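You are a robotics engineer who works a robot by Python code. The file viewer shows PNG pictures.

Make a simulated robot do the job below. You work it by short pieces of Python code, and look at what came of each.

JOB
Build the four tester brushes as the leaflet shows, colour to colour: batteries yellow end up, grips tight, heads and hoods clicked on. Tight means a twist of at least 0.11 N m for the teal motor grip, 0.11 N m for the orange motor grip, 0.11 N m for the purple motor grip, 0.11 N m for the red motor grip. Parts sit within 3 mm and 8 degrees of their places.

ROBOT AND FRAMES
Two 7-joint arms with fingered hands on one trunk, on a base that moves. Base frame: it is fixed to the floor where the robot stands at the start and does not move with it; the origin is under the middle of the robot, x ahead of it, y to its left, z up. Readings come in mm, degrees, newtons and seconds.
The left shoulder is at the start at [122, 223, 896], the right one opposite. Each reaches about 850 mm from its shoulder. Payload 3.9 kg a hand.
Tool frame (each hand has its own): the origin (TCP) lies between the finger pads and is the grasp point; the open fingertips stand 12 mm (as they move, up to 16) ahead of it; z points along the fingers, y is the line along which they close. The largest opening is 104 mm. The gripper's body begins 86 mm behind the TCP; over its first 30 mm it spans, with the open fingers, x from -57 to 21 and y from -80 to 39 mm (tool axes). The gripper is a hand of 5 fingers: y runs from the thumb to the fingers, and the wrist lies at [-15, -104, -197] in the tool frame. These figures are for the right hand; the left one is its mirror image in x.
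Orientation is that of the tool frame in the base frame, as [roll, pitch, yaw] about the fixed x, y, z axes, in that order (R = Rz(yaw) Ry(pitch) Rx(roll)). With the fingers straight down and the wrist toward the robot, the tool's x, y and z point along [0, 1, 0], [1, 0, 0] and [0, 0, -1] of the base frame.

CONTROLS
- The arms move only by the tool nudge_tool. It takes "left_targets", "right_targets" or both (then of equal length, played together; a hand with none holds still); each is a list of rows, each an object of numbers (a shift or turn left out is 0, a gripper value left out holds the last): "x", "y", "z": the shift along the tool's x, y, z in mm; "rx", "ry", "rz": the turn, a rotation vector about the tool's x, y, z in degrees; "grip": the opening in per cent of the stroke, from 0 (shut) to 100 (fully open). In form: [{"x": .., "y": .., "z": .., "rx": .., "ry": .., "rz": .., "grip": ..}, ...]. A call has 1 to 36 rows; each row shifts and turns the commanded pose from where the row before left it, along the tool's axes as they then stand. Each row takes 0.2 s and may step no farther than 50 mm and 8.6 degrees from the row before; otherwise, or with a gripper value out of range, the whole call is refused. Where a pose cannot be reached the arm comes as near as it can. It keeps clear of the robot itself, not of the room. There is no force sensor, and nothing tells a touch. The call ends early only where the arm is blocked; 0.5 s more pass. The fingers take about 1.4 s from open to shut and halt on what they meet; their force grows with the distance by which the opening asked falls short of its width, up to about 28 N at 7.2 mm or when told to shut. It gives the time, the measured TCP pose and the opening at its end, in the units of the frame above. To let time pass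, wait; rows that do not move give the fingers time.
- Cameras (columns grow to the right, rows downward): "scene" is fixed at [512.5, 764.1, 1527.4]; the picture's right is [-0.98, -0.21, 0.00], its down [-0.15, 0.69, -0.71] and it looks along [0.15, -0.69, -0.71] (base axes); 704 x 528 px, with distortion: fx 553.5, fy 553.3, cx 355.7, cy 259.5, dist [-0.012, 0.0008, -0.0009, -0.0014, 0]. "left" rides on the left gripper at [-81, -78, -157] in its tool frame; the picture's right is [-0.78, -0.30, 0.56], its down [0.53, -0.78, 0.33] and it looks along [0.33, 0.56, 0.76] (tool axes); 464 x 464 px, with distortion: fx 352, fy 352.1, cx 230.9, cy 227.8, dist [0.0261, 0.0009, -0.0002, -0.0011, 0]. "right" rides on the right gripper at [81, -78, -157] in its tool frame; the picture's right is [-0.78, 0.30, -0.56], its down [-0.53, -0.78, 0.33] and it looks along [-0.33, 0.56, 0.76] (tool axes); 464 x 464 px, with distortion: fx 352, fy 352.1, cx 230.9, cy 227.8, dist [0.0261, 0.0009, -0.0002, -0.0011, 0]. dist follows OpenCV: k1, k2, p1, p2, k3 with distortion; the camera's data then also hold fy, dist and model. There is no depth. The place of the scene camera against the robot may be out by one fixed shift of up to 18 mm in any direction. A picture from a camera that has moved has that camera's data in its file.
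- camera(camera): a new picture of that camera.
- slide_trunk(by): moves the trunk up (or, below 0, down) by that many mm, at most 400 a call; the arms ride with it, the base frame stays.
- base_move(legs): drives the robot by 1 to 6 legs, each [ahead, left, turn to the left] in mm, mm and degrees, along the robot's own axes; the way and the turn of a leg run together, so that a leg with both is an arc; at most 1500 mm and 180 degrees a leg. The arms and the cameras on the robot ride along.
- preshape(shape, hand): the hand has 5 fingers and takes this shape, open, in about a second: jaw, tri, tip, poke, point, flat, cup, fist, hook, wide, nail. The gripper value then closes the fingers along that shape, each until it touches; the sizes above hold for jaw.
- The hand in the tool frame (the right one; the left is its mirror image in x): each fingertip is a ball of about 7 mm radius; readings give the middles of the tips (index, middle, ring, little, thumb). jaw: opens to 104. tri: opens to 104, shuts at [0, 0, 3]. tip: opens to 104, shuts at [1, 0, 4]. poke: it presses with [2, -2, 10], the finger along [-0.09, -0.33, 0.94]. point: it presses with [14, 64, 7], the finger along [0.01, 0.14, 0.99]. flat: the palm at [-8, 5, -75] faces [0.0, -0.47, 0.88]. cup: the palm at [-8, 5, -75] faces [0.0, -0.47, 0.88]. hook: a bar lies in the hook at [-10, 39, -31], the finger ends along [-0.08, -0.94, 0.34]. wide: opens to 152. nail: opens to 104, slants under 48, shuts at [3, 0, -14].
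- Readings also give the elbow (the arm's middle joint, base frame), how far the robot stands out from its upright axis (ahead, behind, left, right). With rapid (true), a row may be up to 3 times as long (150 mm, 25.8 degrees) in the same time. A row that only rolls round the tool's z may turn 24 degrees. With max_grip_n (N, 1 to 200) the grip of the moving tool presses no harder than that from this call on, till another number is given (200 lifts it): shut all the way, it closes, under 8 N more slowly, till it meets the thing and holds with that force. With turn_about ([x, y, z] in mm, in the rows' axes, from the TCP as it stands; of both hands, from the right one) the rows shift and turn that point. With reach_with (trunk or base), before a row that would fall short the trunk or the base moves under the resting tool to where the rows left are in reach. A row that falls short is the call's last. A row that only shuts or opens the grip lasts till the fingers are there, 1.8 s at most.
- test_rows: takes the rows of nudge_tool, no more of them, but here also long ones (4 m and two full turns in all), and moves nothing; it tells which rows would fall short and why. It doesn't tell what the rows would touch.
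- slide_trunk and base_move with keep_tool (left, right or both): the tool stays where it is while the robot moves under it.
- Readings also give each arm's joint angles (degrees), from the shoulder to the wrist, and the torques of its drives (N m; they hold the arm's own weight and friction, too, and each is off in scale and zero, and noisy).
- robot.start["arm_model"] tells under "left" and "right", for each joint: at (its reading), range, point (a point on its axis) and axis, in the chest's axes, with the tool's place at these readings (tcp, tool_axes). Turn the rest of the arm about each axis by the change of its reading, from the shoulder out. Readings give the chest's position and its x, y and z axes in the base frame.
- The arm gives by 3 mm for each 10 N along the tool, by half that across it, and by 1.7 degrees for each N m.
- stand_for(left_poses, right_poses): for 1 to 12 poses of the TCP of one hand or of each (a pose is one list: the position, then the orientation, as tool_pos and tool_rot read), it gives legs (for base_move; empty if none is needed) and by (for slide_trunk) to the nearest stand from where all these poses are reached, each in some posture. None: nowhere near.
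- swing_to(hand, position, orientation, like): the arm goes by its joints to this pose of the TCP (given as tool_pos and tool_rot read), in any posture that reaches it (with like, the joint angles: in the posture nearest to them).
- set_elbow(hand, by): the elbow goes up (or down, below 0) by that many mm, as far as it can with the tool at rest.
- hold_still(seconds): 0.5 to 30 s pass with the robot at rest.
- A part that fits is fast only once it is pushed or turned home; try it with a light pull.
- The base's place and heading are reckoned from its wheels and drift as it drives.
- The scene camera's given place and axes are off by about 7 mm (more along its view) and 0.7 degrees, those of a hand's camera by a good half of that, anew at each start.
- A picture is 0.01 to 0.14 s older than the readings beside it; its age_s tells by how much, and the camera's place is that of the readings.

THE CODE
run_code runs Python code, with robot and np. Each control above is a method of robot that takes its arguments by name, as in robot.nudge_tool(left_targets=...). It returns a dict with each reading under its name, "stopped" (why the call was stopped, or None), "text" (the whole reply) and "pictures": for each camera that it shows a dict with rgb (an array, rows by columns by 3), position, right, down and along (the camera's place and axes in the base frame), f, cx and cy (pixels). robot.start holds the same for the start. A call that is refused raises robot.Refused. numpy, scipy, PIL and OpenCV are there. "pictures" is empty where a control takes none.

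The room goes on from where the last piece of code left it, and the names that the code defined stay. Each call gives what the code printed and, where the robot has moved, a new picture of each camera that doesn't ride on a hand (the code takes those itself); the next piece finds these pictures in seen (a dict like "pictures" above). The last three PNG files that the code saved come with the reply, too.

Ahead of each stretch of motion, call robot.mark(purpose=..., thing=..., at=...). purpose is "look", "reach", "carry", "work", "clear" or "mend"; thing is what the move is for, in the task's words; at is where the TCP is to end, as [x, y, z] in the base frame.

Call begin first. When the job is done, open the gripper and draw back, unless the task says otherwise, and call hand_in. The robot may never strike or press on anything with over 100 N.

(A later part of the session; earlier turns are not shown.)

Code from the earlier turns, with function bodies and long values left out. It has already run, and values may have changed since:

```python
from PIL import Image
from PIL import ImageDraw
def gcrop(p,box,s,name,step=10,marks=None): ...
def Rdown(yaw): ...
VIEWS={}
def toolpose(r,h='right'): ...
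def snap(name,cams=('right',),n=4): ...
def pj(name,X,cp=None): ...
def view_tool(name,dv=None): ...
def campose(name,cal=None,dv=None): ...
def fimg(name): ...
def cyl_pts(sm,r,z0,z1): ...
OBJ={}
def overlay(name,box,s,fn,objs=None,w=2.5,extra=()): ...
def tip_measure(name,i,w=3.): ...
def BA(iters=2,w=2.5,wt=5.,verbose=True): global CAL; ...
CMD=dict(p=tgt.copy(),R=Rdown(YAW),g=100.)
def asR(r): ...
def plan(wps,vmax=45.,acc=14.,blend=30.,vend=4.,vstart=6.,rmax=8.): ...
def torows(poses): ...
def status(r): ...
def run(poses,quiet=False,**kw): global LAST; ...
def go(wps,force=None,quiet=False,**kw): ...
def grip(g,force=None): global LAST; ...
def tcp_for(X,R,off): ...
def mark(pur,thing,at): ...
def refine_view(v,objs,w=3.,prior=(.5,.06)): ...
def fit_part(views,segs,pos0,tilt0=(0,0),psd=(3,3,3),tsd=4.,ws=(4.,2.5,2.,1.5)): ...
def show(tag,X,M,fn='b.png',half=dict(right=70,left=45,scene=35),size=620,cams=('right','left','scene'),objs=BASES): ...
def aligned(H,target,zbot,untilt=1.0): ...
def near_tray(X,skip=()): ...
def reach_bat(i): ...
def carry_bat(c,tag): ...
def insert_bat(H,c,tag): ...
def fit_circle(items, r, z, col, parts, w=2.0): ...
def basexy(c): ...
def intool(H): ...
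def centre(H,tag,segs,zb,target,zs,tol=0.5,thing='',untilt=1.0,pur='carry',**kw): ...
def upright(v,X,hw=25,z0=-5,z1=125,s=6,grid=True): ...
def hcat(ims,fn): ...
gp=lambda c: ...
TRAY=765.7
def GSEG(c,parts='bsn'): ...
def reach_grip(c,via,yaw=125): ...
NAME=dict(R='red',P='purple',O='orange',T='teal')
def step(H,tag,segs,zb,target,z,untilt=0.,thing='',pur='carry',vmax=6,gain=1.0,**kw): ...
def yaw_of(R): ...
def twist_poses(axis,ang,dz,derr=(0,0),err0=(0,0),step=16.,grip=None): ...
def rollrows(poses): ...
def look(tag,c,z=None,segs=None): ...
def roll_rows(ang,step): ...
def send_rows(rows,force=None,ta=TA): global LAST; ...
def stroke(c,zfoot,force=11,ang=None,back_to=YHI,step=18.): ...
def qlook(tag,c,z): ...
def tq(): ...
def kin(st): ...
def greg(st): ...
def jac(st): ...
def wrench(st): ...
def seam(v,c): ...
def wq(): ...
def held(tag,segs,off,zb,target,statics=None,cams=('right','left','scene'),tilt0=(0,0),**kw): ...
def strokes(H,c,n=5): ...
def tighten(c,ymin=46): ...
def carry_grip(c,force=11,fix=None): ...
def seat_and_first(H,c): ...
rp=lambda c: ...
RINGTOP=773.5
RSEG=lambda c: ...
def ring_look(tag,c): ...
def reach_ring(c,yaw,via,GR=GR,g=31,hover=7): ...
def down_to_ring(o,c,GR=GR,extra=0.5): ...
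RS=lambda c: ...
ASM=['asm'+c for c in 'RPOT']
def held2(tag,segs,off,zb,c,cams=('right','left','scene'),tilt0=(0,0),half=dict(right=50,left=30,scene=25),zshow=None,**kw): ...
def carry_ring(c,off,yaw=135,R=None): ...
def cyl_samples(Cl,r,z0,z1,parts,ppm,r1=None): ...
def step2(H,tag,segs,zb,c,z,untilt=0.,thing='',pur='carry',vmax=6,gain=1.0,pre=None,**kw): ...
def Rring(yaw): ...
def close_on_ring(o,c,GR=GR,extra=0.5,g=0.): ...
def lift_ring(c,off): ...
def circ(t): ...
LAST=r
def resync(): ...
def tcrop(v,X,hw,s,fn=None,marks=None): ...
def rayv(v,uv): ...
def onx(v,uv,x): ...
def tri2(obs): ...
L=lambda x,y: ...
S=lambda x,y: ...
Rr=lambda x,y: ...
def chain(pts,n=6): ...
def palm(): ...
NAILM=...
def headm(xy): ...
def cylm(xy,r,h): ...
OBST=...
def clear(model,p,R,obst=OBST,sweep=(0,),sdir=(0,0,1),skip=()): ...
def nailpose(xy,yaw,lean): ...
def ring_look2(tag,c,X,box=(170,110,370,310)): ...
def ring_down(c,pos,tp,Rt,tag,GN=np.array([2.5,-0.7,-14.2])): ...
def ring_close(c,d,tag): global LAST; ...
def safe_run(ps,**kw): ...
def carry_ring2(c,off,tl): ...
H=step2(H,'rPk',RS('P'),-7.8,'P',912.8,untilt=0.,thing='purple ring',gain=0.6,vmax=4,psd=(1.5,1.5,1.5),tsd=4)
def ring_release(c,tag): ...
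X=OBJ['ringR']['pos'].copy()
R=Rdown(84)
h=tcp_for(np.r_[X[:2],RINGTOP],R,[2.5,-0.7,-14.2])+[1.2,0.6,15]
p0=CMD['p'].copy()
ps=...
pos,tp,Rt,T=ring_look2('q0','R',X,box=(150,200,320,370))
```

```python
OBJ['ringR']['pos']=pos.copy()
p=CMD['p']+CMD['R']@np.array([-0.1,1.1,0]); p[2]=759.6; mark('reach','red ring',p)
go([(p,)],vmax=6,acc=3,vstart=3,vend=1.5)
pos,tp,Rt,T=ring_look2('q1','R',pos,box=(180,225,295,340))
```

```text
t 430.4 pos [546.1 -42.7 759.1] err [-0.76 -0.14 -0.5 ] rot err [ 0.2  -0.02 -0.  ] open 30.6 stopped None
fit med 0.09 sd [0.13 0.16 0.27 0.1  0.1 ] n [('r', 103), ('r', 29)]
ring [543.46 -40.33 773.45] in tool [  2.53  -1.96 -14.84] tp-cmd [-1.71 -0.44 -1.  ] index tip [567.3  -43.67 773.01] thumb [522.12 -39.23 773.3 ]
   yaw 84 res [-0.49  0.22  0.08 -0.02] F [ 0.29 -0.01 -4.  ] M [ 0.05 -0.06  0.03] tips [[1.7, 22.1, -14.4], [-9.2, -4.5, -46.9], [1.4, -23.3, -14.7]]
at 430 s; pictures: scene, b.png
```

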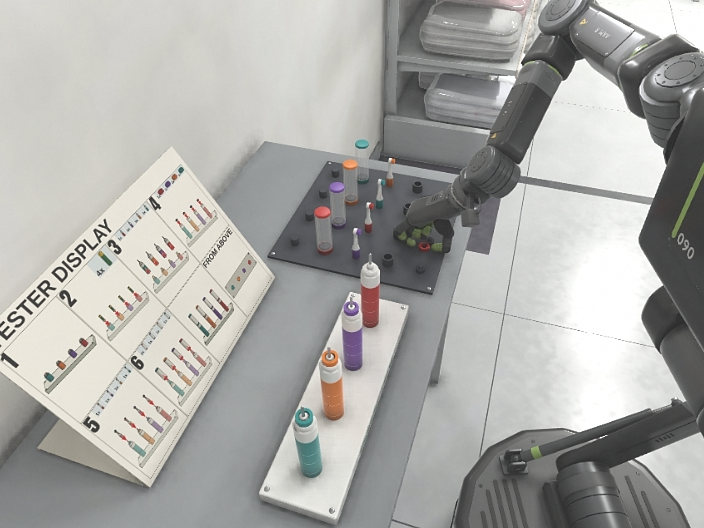

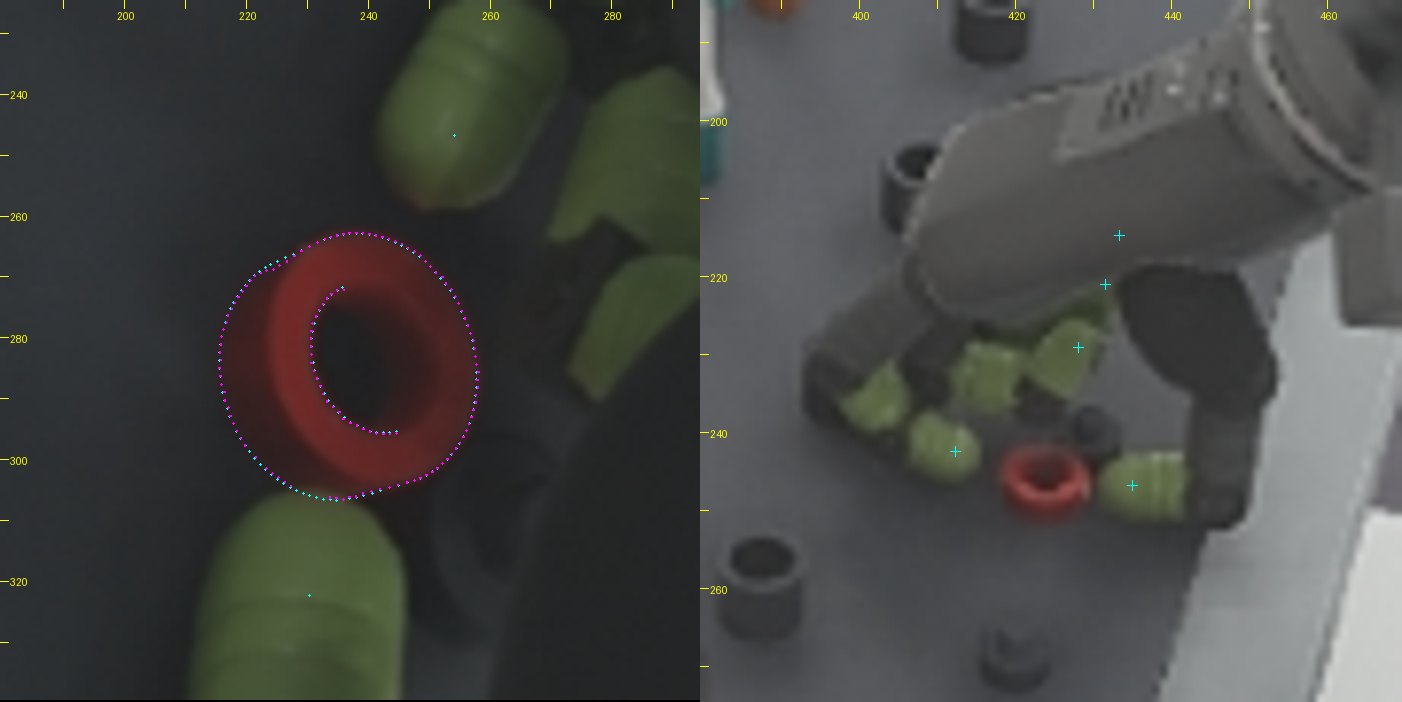

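```python
o,tl=ring_close('R',[0,0,0],'q2')
assert np.linalg.norm(o-[2.6,-0.6,-14])<2.5 and np.linalg.norm(tl)<6
o,tl,n=lift_ring('R',o); wq()
```

```text
t 431.1 pos [546.1 -42.9 759.1] err [-0.76 -0.34 -0.5 ] rot err [ 0.2  -0.02 -0.  ] open 19.9 stopped None
   yaw 84 res [-0.08  0.48 -0.   -0.12] F [-0.87  0.06 -2.42] M [-0.09  0.21  0.02] tips [[3.5, 14.5, -13.7], [-9.2, -4.5, -46.9], [2.2, -18.0, -15.0]]
fit med 0.13 sd [0.23 0.27 0.48 0.71 0.89] n [('r', 89), ('r', 28), ('s', 30)]
[544.98 -40.8  772.67] [-1.   0.4] [  2.38  -0.4  -14.06]
t 432.5 pos [545.6 -43.9 784. ] err [-1.26 -1.34 -1.6 ] rot err [0.21 0.08 0.  ] open 15.7 stopped None
fit med 0.26 sd [0.2  0.24 0.41 0.73 1.07] n [('r', 74), ('r', 17), ('s', 30)]
[  2.28   0.   -12.99] [ 0.61 -3.47] [[3.5, 14.5, -13.7], [-8.8, -3.3, -56.7], [-24.7, -4.9, -63.4], [-36.1, -5.6, -69.5], [2.8, -16.1, -14.9]]
   yaw 84 res [-0.19  0.09 -0.07 -0.05] F [ 0.81  0.31 -0.31] M [-0.13  0.24 -0.03] tips [[3.5, 14.5, -13.7], [-8.8, -3.3, -56.7], [2.8, -16.1, -14.9]]
at 433 s; pictures: scene, b.png, a.png
```

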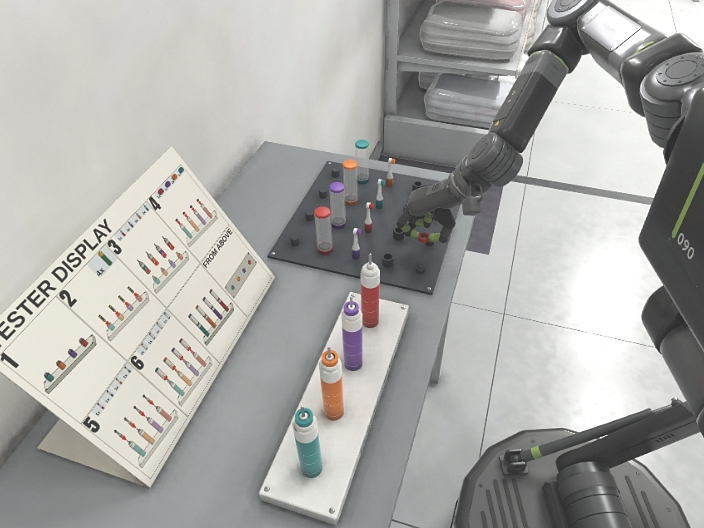

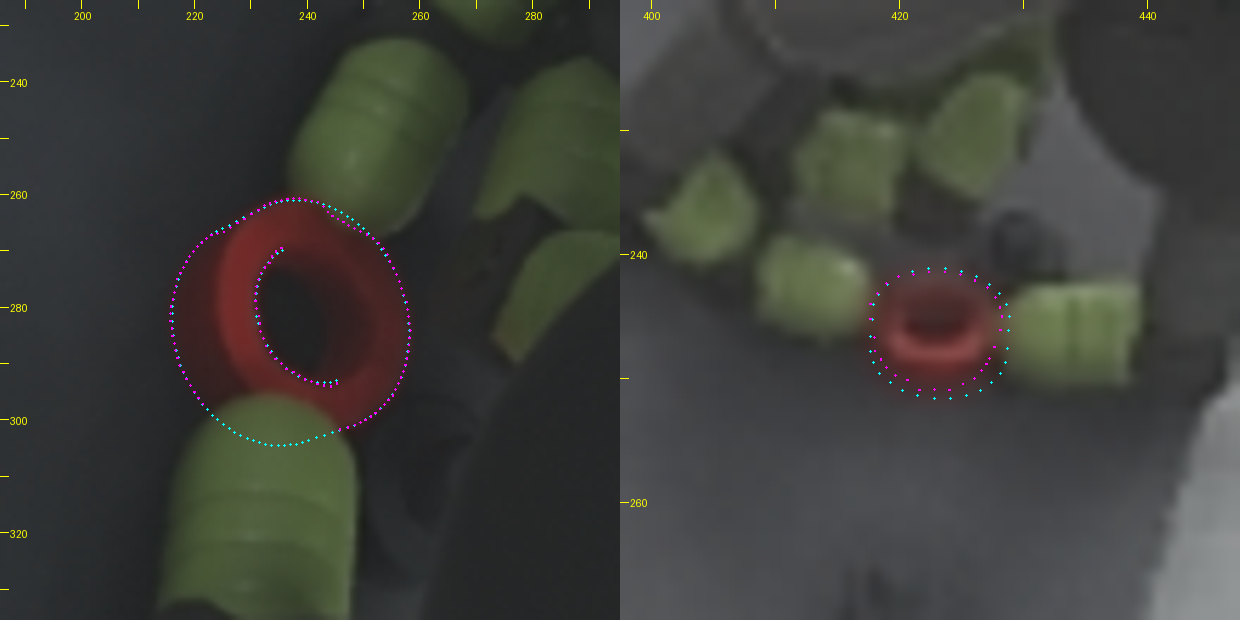

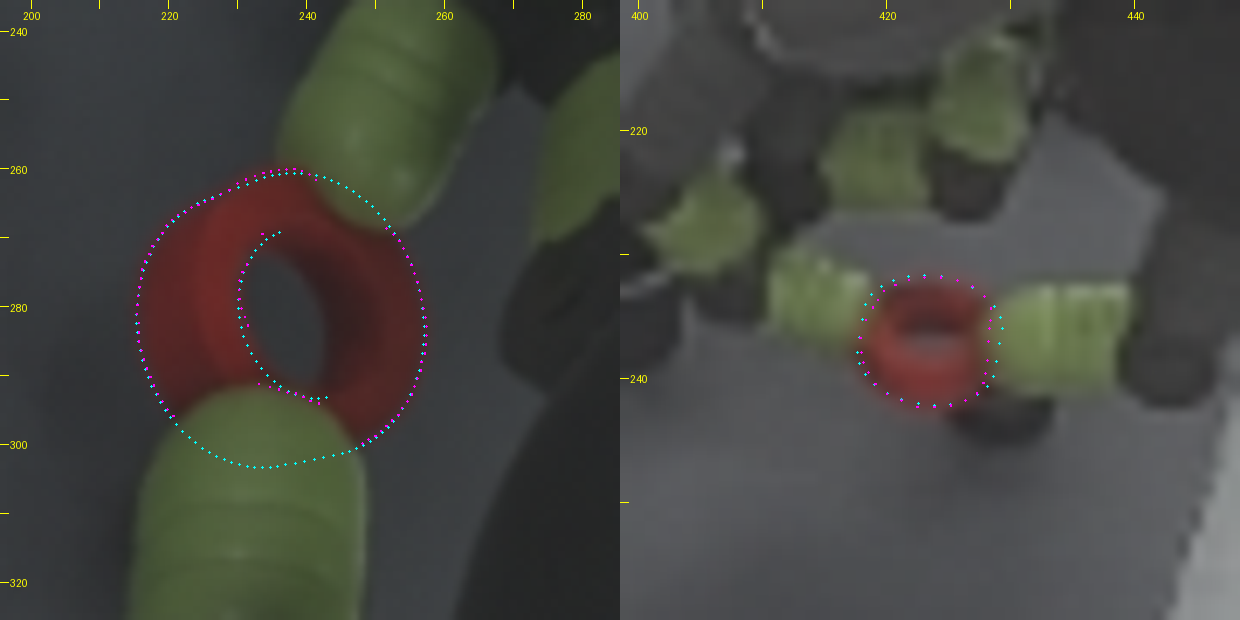

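```python
H=carry_ring2('R',o,tl)
```

```text
t 436.5 pos [613.5 172.3 940.1] err [-0.61 -2.13 -0.66] rot err [ 0.35  0.19 -0.02] open 15.6 stopped None
[[2.9, 13.8, -14.2], [-8.8, -3.3, -56.7], [-25.0, -5.1, -65.0], [-36.1, -5.6, -69.5], [1.9, -16.6, -15.3]] [88.1, 61.4, -86.8, 121.8, 68.2, -61.3, 34.8]
fit med 0.33 sd [0.15 0.07 0.14 0.91 0.88] n [('r', 77), ('r', 11), ('l', 44), ('s', 32)]
tcp [613.04 173.88 938.97] cmd err [-1.07 -0.55 -1.79] | ref [610.54 175.64 952.71] in tool [  2.91  -1.17 -13.72] tilt [-1.39 -1.28] | bottom [610.71 175.45 944.91] off target [-0.3   0.44]
at 436 s; pictures: scene, b.png
```

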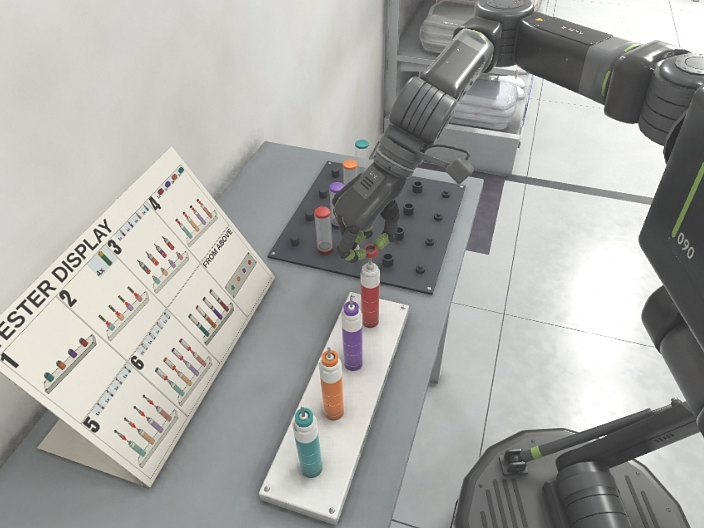

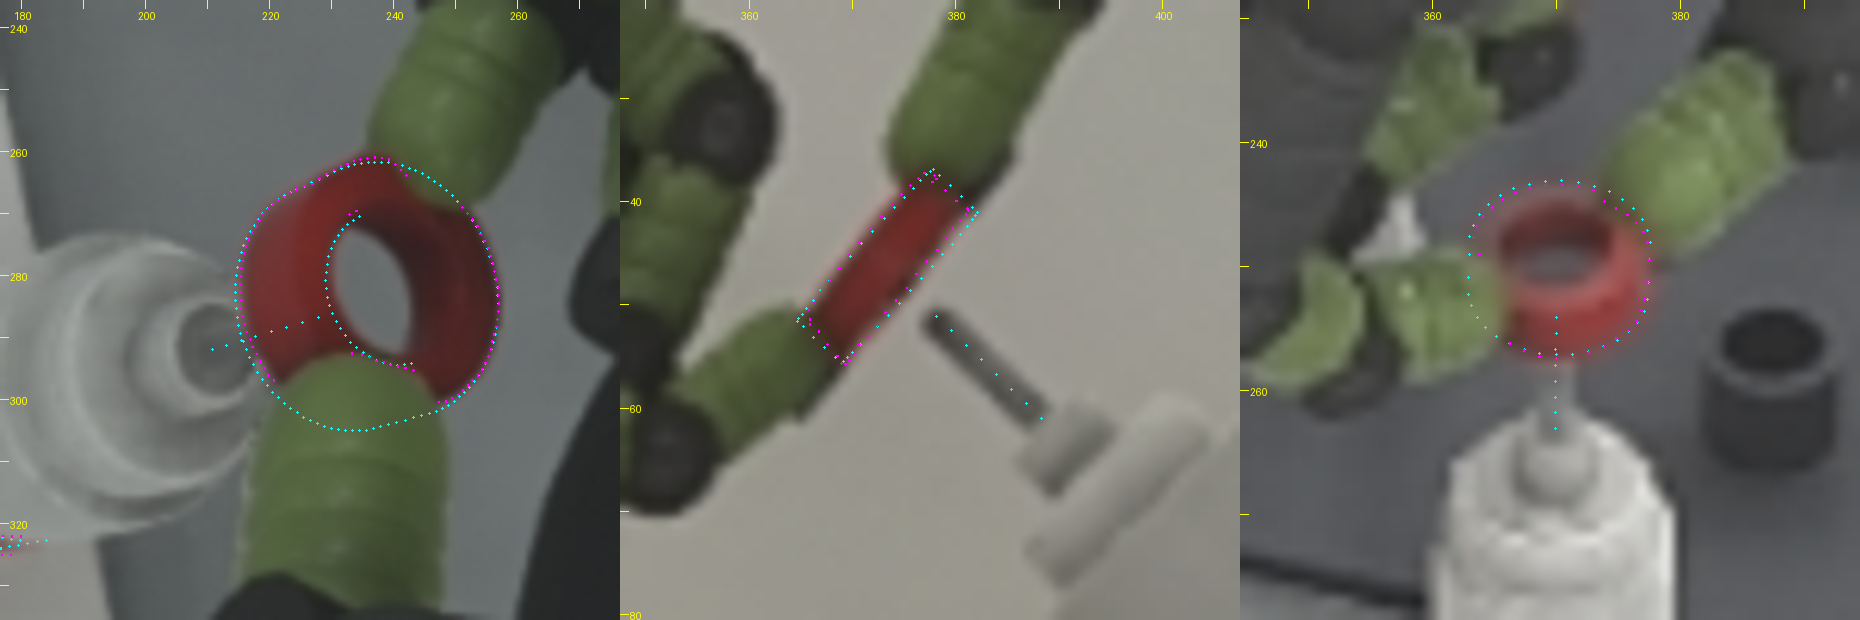

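```python
H=step2(H,'rRi',RS('R'),-7.8,'R',923,untilt=0.,thing='red ring',gain=0.75,vmax=7,psd=(1.5,1.5,1.5),tsd=3)
if np.linalg.norm(H['bot'][:2]-basexy('R'))<0.7:
    H=step2(H,'rRj',RS('R'),-7.8,'R',912.6,untilt=0.,thing='red ring',gain=0.6,vmax=4,psd=(1.5,1.5,1.5),tsd=3)
```

```text
t 437.7 pos [613.5 172.6 917. ] err [-0.84 -1.5  -1.85] rot err [ 0.35  0.19 -0.02] open 15.6 stopped None
   yaw 135 res [-0.04 -0.05 -0.02  0.03] F [ 0.25  1.13 -0.9 ] M [-0.16 -0.05 -0.1 ] tips [[2.9, 13.8, -14.2], [-8.8, -3.3, -56.7], [1.9, -16.6, -15.3]]
fit med 0.29 sd [0.12 0.07 0.13 0.81 0.75] n [('r', 74), ('r', 11), ('l', 42), ('s', 32)]
tcp [613.56 173.66 916.52] cmd err [-0.78 -0.44 -2.33] | ref [610.95 175.22 930.94] in tool [  2.84  -1.4  -14.39] tilt [-0.35  0.57] | bottom [610.87 175.17 923.14] off target [-0.14  0.17]
t 438.8 pos [613.  172.  907.4] err [-1.42 -1.99 -0.91] rot err [ 0.28  0.26 -0.02] open 15.6 stopped None
   yaw 135 res [ 0.19  0.01 -0.03 -0.05] F [-0.76 -1.11 -0.51] M [ 0.2  -0.14  0.06] tips [[2.9, 13.8, -14.2], [-8.8, -3.3, -56.7], [1.9, -16.6, -15.3]]
fit med 0.27 sd [0.12 0.07 0.12 0.76 0.76] n [('r', 71), ('r', 9), ('l', 39), ('s', 27)]
tcp [613.46 173.17 907.11] cmd err [-0.95 -0.83 -1.2 ] | ref [611.36 174.69 920.84] in tool [  2.46  -1.06 -13.72] tilt [-1.56  1.24] | bottom [611.19 174.47 913.04] off target [ 0.18 -0.53]
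at 439 s; pictures: scene, b.png
```

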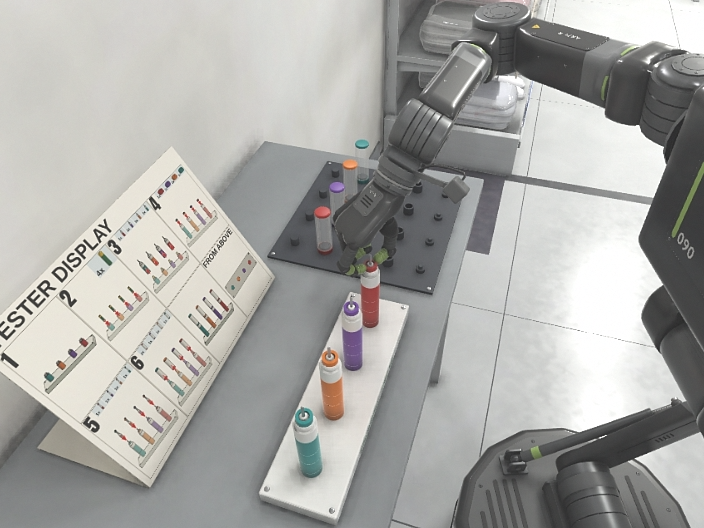

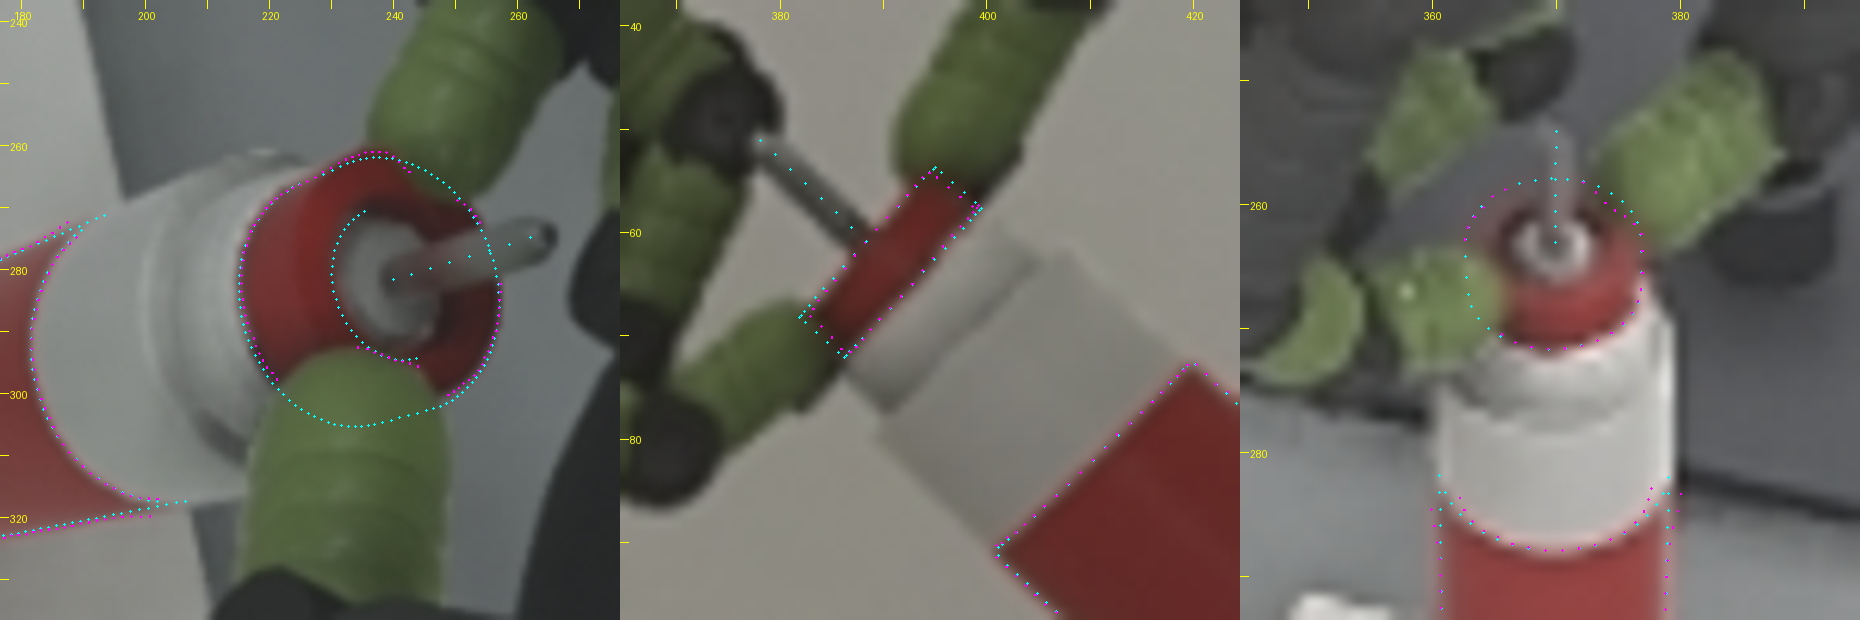

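```python
pos,tl=ring_release('R','rRr')
for k,v in VIEWS.items():
    if k.endswith('_left'):
        s=v['state']; print(k,s.get('right_shape'),s.get('right_opening'),s.get('right_tool_pos'),round(s['right_tool_rot'][2]))
```

```text
t 440.3 pos [612.8 172.4 907.1] err [-1.62 -1.59 -1.21] rot err [ 0.35  0.19 -0.02] open 31.1 stopped None
 tips [[1.7, 22.7, -13.0], [-9.0, -3.4, -46.6], [-25.0, -6.9, -55.9], [-37.5, -7.2, -63.1], [1.9, -23.7, -15.1]]
fit med 0.23 sd [0.16 0.1  0.15 1.01 0.96] n [('r', 101), ('l', 45), ('s', 31)]
placed [611.49 175.21 920.2 ] [-1.13 -0.16] [0.48 0.21]
st_left jaw 103.8 [627.2, 129.4, 1080.7] 105
tri_left tri 102.2 [627.2, 129.3, 1080.7] 105
s0_left jaw 103.8 [445.4, -236.1, 1081.2] 90
b1h_left tri 5.4 [610.5, 172.9, 888.2] 125
b1i_left tri 5.4 [608.0, 174.0, 882.3] 125
b1j_left tri 5.3 [608.5, 174.9, 845.5] 125
b1k_left tri 26.0 [607.0, 175.8, 845.6] 125
b2h_left tri 5.6 [619.5, 262.0, 886.7] 125
b2j_left tri 6.3 [617.1, 265.1, 847.0] 125
b3h_left tri 6.8 [630.9, 353.3, 885.3] 125
b3j_left tri 4.4 [632.2, 348.7, 852.6] 125
b3m_left tri 4.8 [629.9, 349.2, 859.6] 125
b3n_left tri 4.7 [631.4, 349.1, 859.8] 125
b3o_left tri 4.5 [631.4, 348.6, 857.8] 125
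b3p_left tri 3.3 [632.9, 347.7, 850.9] 124
b3q_left tri 3.9 [631.8, 349.0, 853.4] 125
b3r_left tri 4.0 [633.9, 349.4, 853.0] 124
b3s_left tri 4.0 [632.0, 347.0, 850.9] 124
b3t_left tri 4.0 [630.9, 349.2, 847.4] 124
b3u_left tri 19.4 [630.6, 349.2, 847.6] 124
b4g_left tri 25.2 [579.0, -227.2, 810.7] 125
b4h_left tri 5.9 [639.4, 442.0, 884.0] 125
b4i0_left tri 5.9 [637.3, 441.9, 881.0] 125
b4i1_left tri 6.3 [637.5, 443.8, 880.6] 125
b4k_left tri 6.3 [638.1, 443.2, 877.2] 125
b4l_left tri 6.3 [638.6, 442.7, 876.5] 125
b4m_left tri 6.6 [637.4, 444.7, 845.9] 125
b4n_left tri 26.7 [637.1, 445.1, 845.8] 125
gTh_left tri 21.5 [641.1, 442.1, 925.7] -165
gTi_left tri 22.0 [638.2, 443.5, 907.2] -165
gTj_left tri 22.0 [640.0, 444.3, 902.8] -165
gTk_left tri 21.8 [639.6, 444.8, 902.6] -165
gTl_left tri 21.6 [641.8, 445.4, 902.3] 125
gTm_left tri 21.7 [642.1, 445.0, 901.4] 53
gTn_left tri 22.9 [641.6, 444.5, 901.7] 54
gTs0_left tri 21.4 [642.3, 443.4, 900.6] 54
gTs1_left tri 20.1 [640.8, 443.2, 899.9] 54
gTs2_left tri 20.1 [641.4, 443.6, 898.2] 54
gTs3_left tri 21.7 [642.1, 443.0, 897.6] 54
gTs4_left tri 20.6 [641.8, 443.5, 896.3] 54
gTt0_left tri 19.8 [640.1, 445.0, 896.7] 122
gTt1_left tri 21.2 [640.6, 445.3, 896.3] 104
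gTt2_left tri 19.9 [641.7, 445.7, 897.2] 85
gTt3_left tri 18.8 [643.7, 449.7, 897.1] 64
gTu_left tri 46.5 [642.8, 443.7, 896.8] 64
gOh_left tri 20.8 [628.8, 352.5, 924.1] -150
gOi_left tri 20.8 [631.7, 354.5, 909.9] -150
gOj_left tri 20.8 [631.7, 353.0, 902.3] -150
gOk_left tri 22.1 [630.1, 354.0, 901.8] 54
gOs0_left tri 23.1 [632.2, 353.4, 900.6] 52
gOs1_left tri 24.4 [631.5, 353.7, 899.7] 52
gOs2_left tri 21.3 [630.6, 352.4, 899.5] 52
gOs3_left tri 21.2 [631.5, 353.9, 897.9] 52
gOs4_left tri 20.2 [631.2, 353.9, 897.1] 52
gOt_left tri 23.3 [630.5, 354.0, 896.8] 71
gPh_left tri 23.4 [620.6, 264.4, 926.4] -147
gPi_left tri 23.4 [621.5, 264.1, 907.9] -147
gPj_left tri 22.2 [621.4, 263.7, 903.6] -147
gPk_left tri 21.4 [620.1, 264.4, 902.2] 52
gPs0_left tri 23.7 [621.3, 265.6, 899.3] 52
gPs1_left tri 21.0 [621.5, 264.0, 900.3] 52
gPs2_left tri 23.8 [621.5, 262.9, 899.2] 52
gPs3_left tri 21.6 [621.7, 263.9, 898.7] 52
gPs4_left tri 21.3 [620.4, 264.2, 896.0] 52
gPt_left tri 22.1 [620.5, 261.5, 897.2] 49
gRh_left tri 20.2 [611.1, 173.8, 925.3] -147
gRi_left tri 20.2 [610.7, 174.5, 908.6] -147
gRj_left tri 20.2 [610.8, 174.2, 902.3] -147
gRk_left tri 19.0 [610.9, 174.8, 901.3] 52
gRs0_left tri 20.0 [610.7, 173.0, 898.7] 52
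gRs1_left tri 22.7 [612.5, 174.8, 899.2] 52
gRs2_left tri 21.1 [612.8, 175.2, 898.7] 52
gRs3_left tri 21.5 [611.7, 173.3, 898.0] 52
gRs4_left tri 20.3 [610.8, 174.6, 898.8] 52
gRt_left tri 21.3 [610.4, 174.0, 896.6] 63
rTh_left tri 11.7 [641.9, 446.8, 958.4] 135
rTi_left tri 11.8 [640.4, 441.2, 937.5] 135
rTj_left tri 11.8 [640.5, 443.7, 935.2] 135
rTk_left tri 11.8 [639.5, 444.7, 925.3] 135
rTm_left tri 30.5 [639.2, 444.5, 924.8] 135
n0_left nail 29.0 [530.9, -91.7, 759.6] 85
rOh_left nail 15.1 [630.8, 351.0, 938.3] 135
rOi_left nail 15.1 [632.6, 352.4, 919.7] 135
rOj_left nail 15.1 [632.3, 352.1, 908.6] 135
n3_left nail 30.4 [632.5, 352.2, 908.5] 135
rPh_left nail 16.5 [622.4, 263.8, 938.4] 135
rPi_left nail 16.7 [622.3, 259.8, 921.0] 135
rPj_left nail 16.7 [622.8, 262.7, 915.9] 135
rPk_left nail 17.0 [622.0, 262.6, 906.0] 135
rPr_left nail 30.5 [621.5, 262.5, 905.7] 135
rRh_left nail 15.6 [613.5, 172.3, 940.1] 135
rRi_left nail 15.6 [613.5, 172.6, 917.0] 135
rRj_left nail 15.6 [613.0, 172.0, 907.4] 135
rRr_left nail 31.1 [612.8, 172.4, 907.1] 135
at 440 s; pictures: scene, a.png
```

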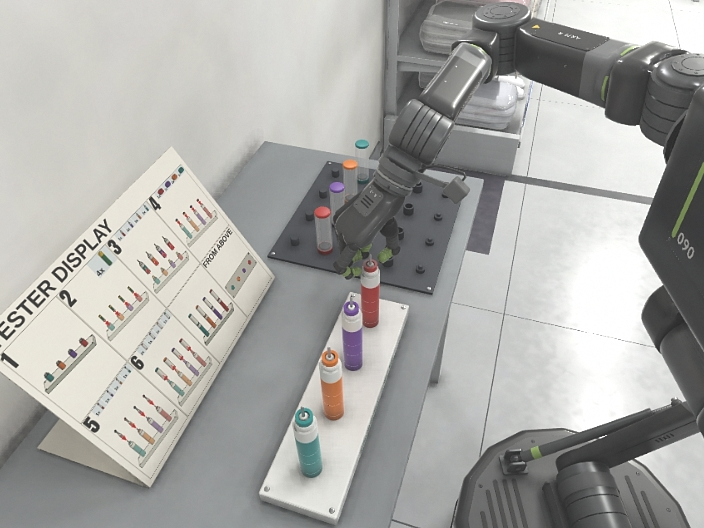

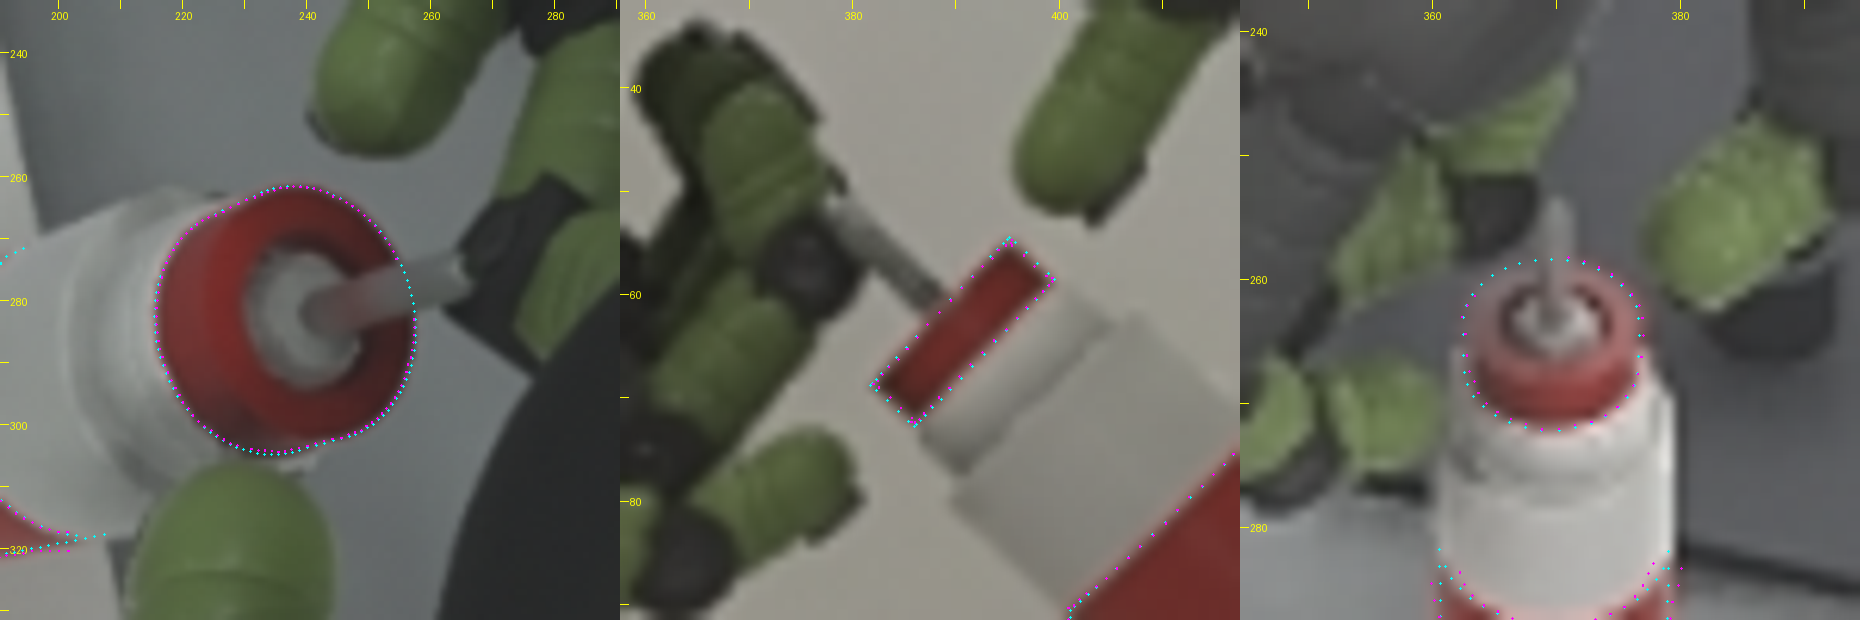

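```python
def trim(y):
    return dict(index=chain([(9,y,4,7.5),(9.5,y+14,-8,7.8),(10,y+27,-32,8.5),(9,31,-78,11)]),
     middle=chain([(-9,y,4,7.5),(-9,y+16,-8,7.8),(-9.5,y+30,-32,9),(-10,26,-80,11)]),
     ring=NAILM['ring'],little=NAILM['little'],
     thumb=chain([(0,-y,3,8),(0,-y-14,-16,9.5),(0,-y-16,-48,12),(3,-33,-72,17),(5,-25,-88,16)]),palm=palm())
def drawmodel(v,model,hw,s,cen=(-15,5,-50)):
    tag=v.rsplit('_',1)[0]; st=VIEWS[v]['state']
    tp,Rt=view_tool(tag+'_right') if tag+'_right' in VIEWS else toolpose(st,'right')
    u=pj(v,tp+Rt@np.array(cen,float))[0].round().astype(int); box=(u[0]-hw,u[1]-hw,u[0]+hw,u[1]+hw)
    im=gcrop(VIEWS[v],box,s,None); im=Image.fromarray(np.clip((np.array(im)/255.)**.7*255,0,255).astype(np.uint8)); d=ImageDraw.Draw(im); C=campose(v)[1]
    for k,m in model.items():
        if k=='palm': continue
        for q in list(m[::6])+[m[-1]]:
            W=tp+Rt@q[:3]; uv=(pj(v,W)[0]-box[:2]+.5)*s; r=q[3]*VIEWS[v]['f']/np.linalg.norm(W-C)*s
            d.ellipse([uv[0]-r,uv[1]-r,uv[0]+r,uv[1]+r],outline=dict(index='cyan',middle='yellow',ring='magenta',little='red',thumb='white')[k])
    return im
for t in ('b4n','gOt','gTt2','gTj'): print(t,VIEWS[t+'_left']['state']['right_fingertips'])
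hcat([drawmodel('b4n_left',trim(21),80,5.8),drawmodel('gOt_left',trim(18),80,5.8)],'a.png')
hcat([drawmodel('gTj_left',trim(19),90,5.2),drawmodel('gTj_scene',trim(19),60,7.8)],'b.png')
```

```text
b4n [[8.6, 20.5, 4.5], [-7.5, 20.5, 4.8], [-25.0, -6.4, -56.8], [-36.3, -7.8, -63.6], [-0.3, -21.8, 2.4]]
gOt [[9.0, 17.5, 3.9], [-9.0, 18.2, 3.6], [-25.0, -4.0, -65.5], [-37.3, -5.5, -71.2], [-3.4, -19.4, 2.2]]
gTt2 [[9.8, 14.5, 4.3], [-7.9, 18.0, 4.5], [-25.2, -4.2, -65.3], [-36.9, -5.2, -71.0], [-2.8, -20.8, 2.0]]
gTj [[9.0, 15.2, 5.1], [-8.0, 17.0, 4.2], [-24.6, -4.2, -65.1], [-37.1, -5.9, -71.4], [0.3, -20.6, 3.3]]
at 440 s; pictures: a.png, b.png
```

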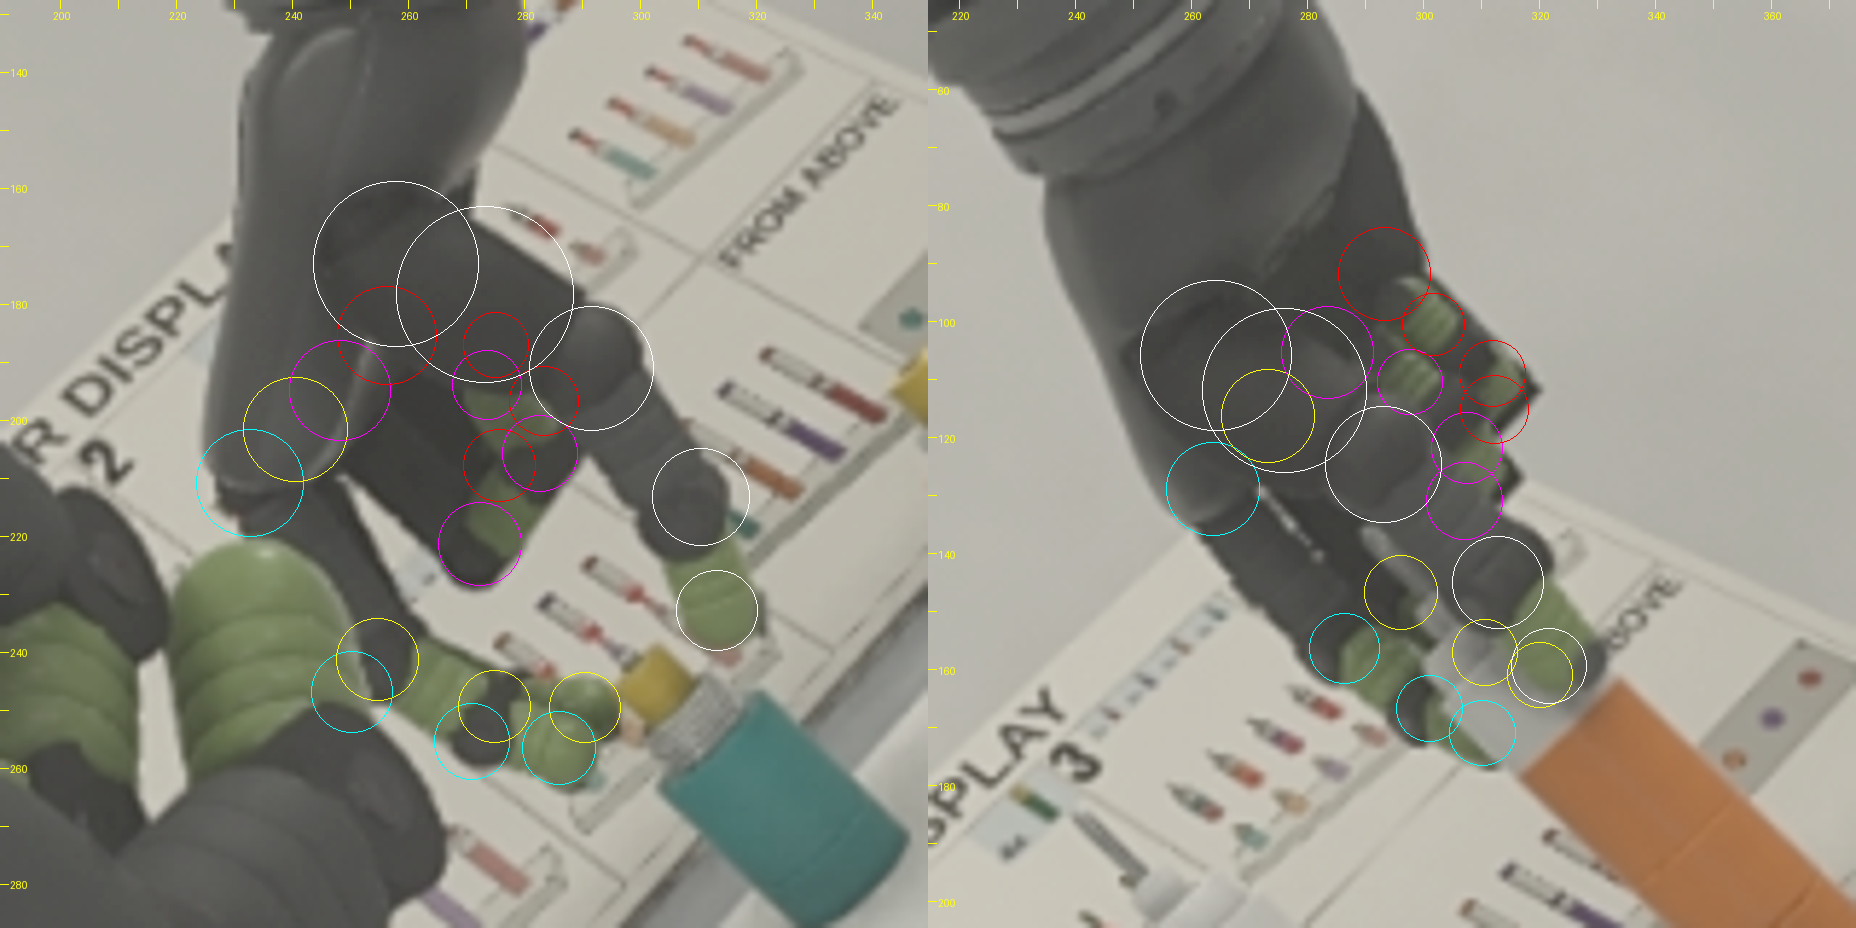

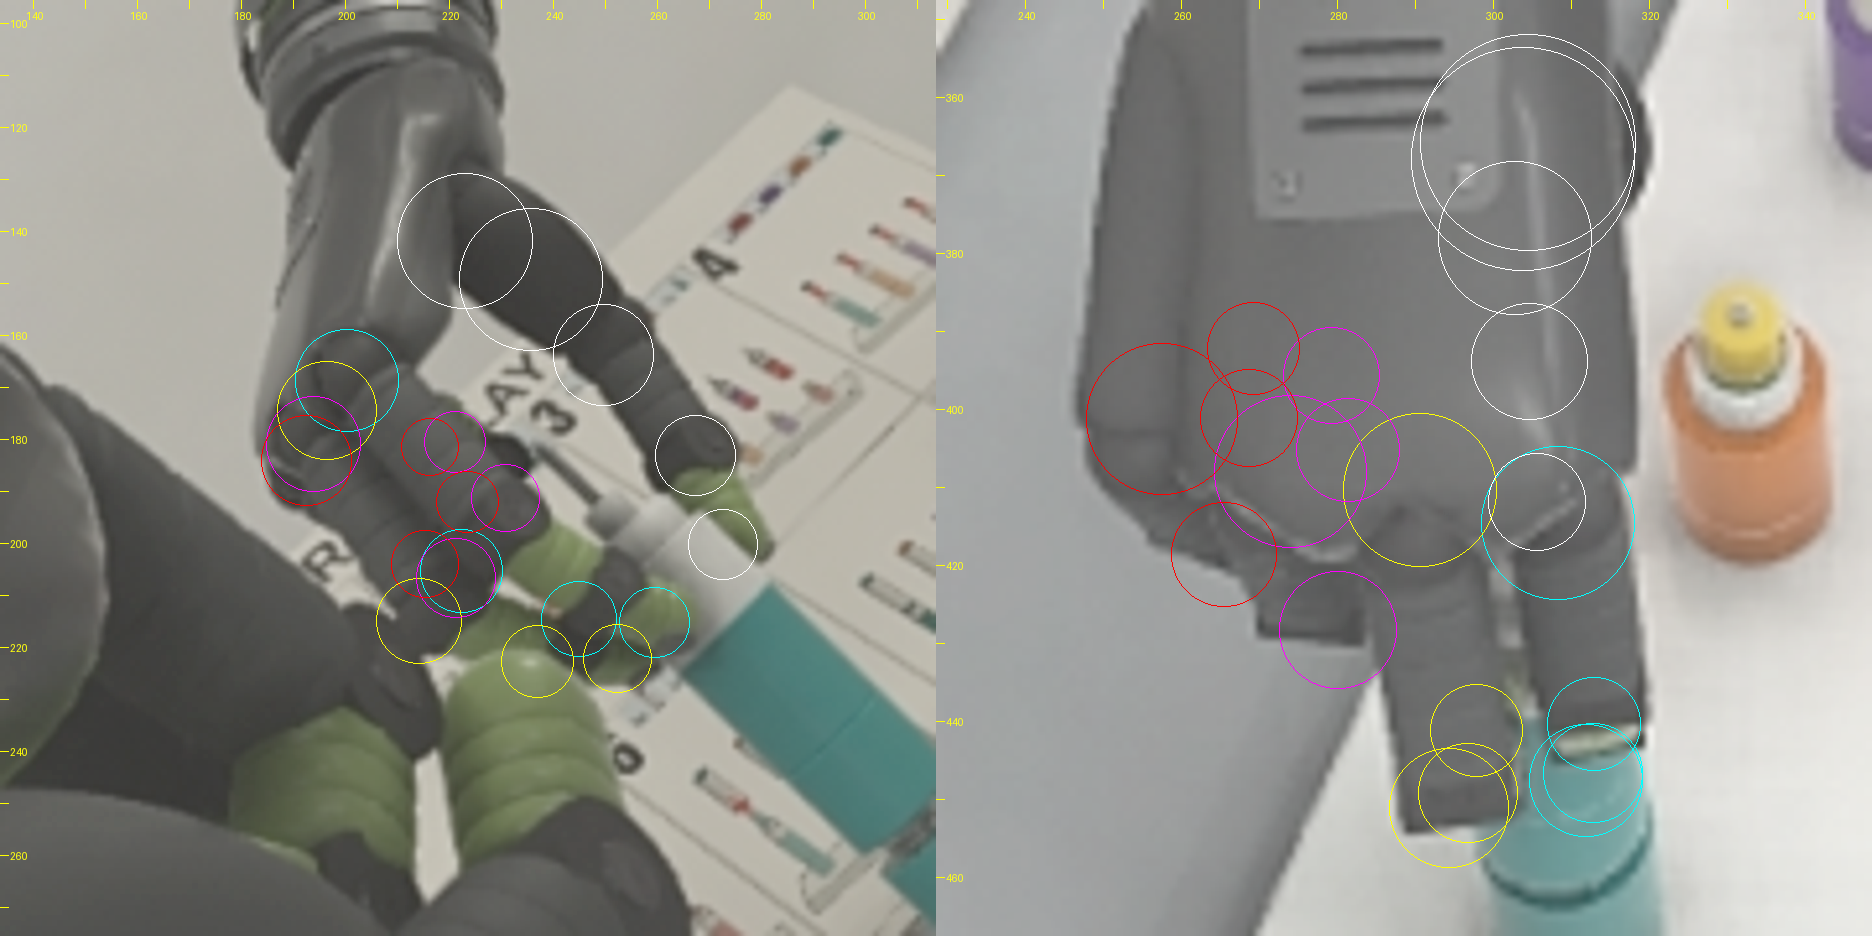

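```python
for c in 'TOPR':
    X=np.r_[OBJ['head'+c]['pos'][:2],782.]
    print(c,[(y,)+clear(trim(19),tcp_for(X,Rdown(y),[0,1,3.5]),Rdown(y),sweep=(0,15,30,45,60),skip=('head'+c,))[:3] for y in range(110,160,5)])
    print('  own',clear(trim(19),tcp_for(X,Rdown(130),[0,1,3.5]),Rdown(130),{'h':OBST['head'+c]},sweep=(0,15,30,45,60)))
for c in 'TOPR':
    X=np.r_[OBJ['cap'+c]['pos'][:2],862.4-45]
    ob={k:v for k,v in OBST.items() if k.startswith('cap') and k!='cap'+c}
    print('hood',c,[(y,clear(trim(27),tcp_for(X,Rdown(y),[0,-0.3,3.5]),Rdown(y),ob,sweep=(0,15,30,45,60))[0]) for y in range(80,160,10)])
    print('  own',clear(trim(27),tcp_for(X,Rdown(130),[0,-0.3,3.5]),Rdown(130),{'h':OBST['cap'+c]},sweep=(0,15,30,45,60)))
hcat([upright('n3_right' ,np.r_[basexy('O'),900],16,0,45,14),upright('p0_right',np.r_[OBJ['headP']['pos'][:2],TRAY],16,-3,78,9),upright('p0_scene',np.r_[OBJ['headP']['pos'][:2],TRAY],16,-3,78,9),upright('n0_right',np.r_[OBJ['headR']['pos'][:2],TRAY],16,-3,78,9),upright('n0_right',np.r_[OBJ['capO']['pos'][:2],TRAY],22,-3,105,7)],'a.png')
```

```text
T [(110, -3.5, 'middle', 'capO'), (115, 0.1, 'middle', 'capO'), (120, 4.1, 'middle', 'capO'), (125, 4.8, 'ring', 'capO'), (130, 3.8, 'ring', 'capO'), (135, 2.3, 'little', 'capO'), (140, -1.2, 'little', 'capO'), (145, -4.2, 'little', 'capO'), (150, -6.5, 'little', 'capO'), (155, -7.8, 'little', 'capO')]
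  own (2.2, 'thumb', 'h', 45)
O [(110, -3.7, 'middle', 'capT'), (115, -0.1, 'middle', 'capT'), (120, 3.9, 'middle', 'capT'), (125, 4.4, 'ring', 'capT'), (130, 3.4, 'ring', 'capT'), (135, 1.9, 'little', 'capT'), (140, -1.6, 'little', 'capT'), (145, -4.6, 'little', 'capT'), (150, -6.9, 'little', 'capT'), (155, -8.2, 'little', 'capT')]
  own (2.2, 'thumb', 'h', 45)
P [(110, -3.2, 'middle', 'capR'), (115, 0.4, 'middle', 'capR'), (120, 4.3, 'middle', 'capR'), (125, 4.9, 'ring', 'capR'), (130, 3.9, 'ring', 'capR'), (135, 2.1, 'little', 'capR'), (140, -1.3, 'little', 'capR'), (145, -4.2, 'little', 'capR'), (150, -6.5, 'little', 'capR'), (155, -7.7, 'little', 'capR')]
  own (2.2, 'thumb', 'h', 45)
R [(110, -3.4, 'middle', 'capP'), (115, 0.1, 'middle', 'capP'), (120, 4.0, 'middle', 'capP'), (125, 4.9, 'ring', 'capP'), (130, 3.9, 'ring', 'capP'), (135, 2.3, 'little', 'capP'), (140, -1.1, 'little', 'capP'), (145, -4.1, 'little', 'capP'), (150, -6.4, 'little', 'capP'), (155, -7.7, 'little', 'capP')]
  own (2.2, 'thumb', 'h', 45)
hood T [(80, 55.0), (90, 50.0), (100, 45.1), (110, 39.2), (120, 30.7), (130, 21.3), (140, 12.5), (150, 5.2)]
  own (2.4, 'ring', 'h', 0)
hood O [(80, 17.2), (90, 20.0), (100, 21.1), (110, 23.9), (120, 28.4), (130, 21.4), (140, 12.5), (150, 5.2)]
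  own (2.4, 'ring', 'h', 0)
hood P [(80, 16.9), (90, 19.7), (100, 20.9), (110, 23.6), (120, 28.0), (130, 21.2), (140, 12.3), (150, 4.9)]
  own (2.4, 'ring', 'h', 0)
hood R [(80, 16.7), (90, 19.5), (100, 20.7), (110, 23.4), (120, 27.8), (130, 30.8), (140, 24.0), (150, 18.2)]
  own (2.4, 'ring', 'h', 0)
at 440 s; pictures: a.png
```

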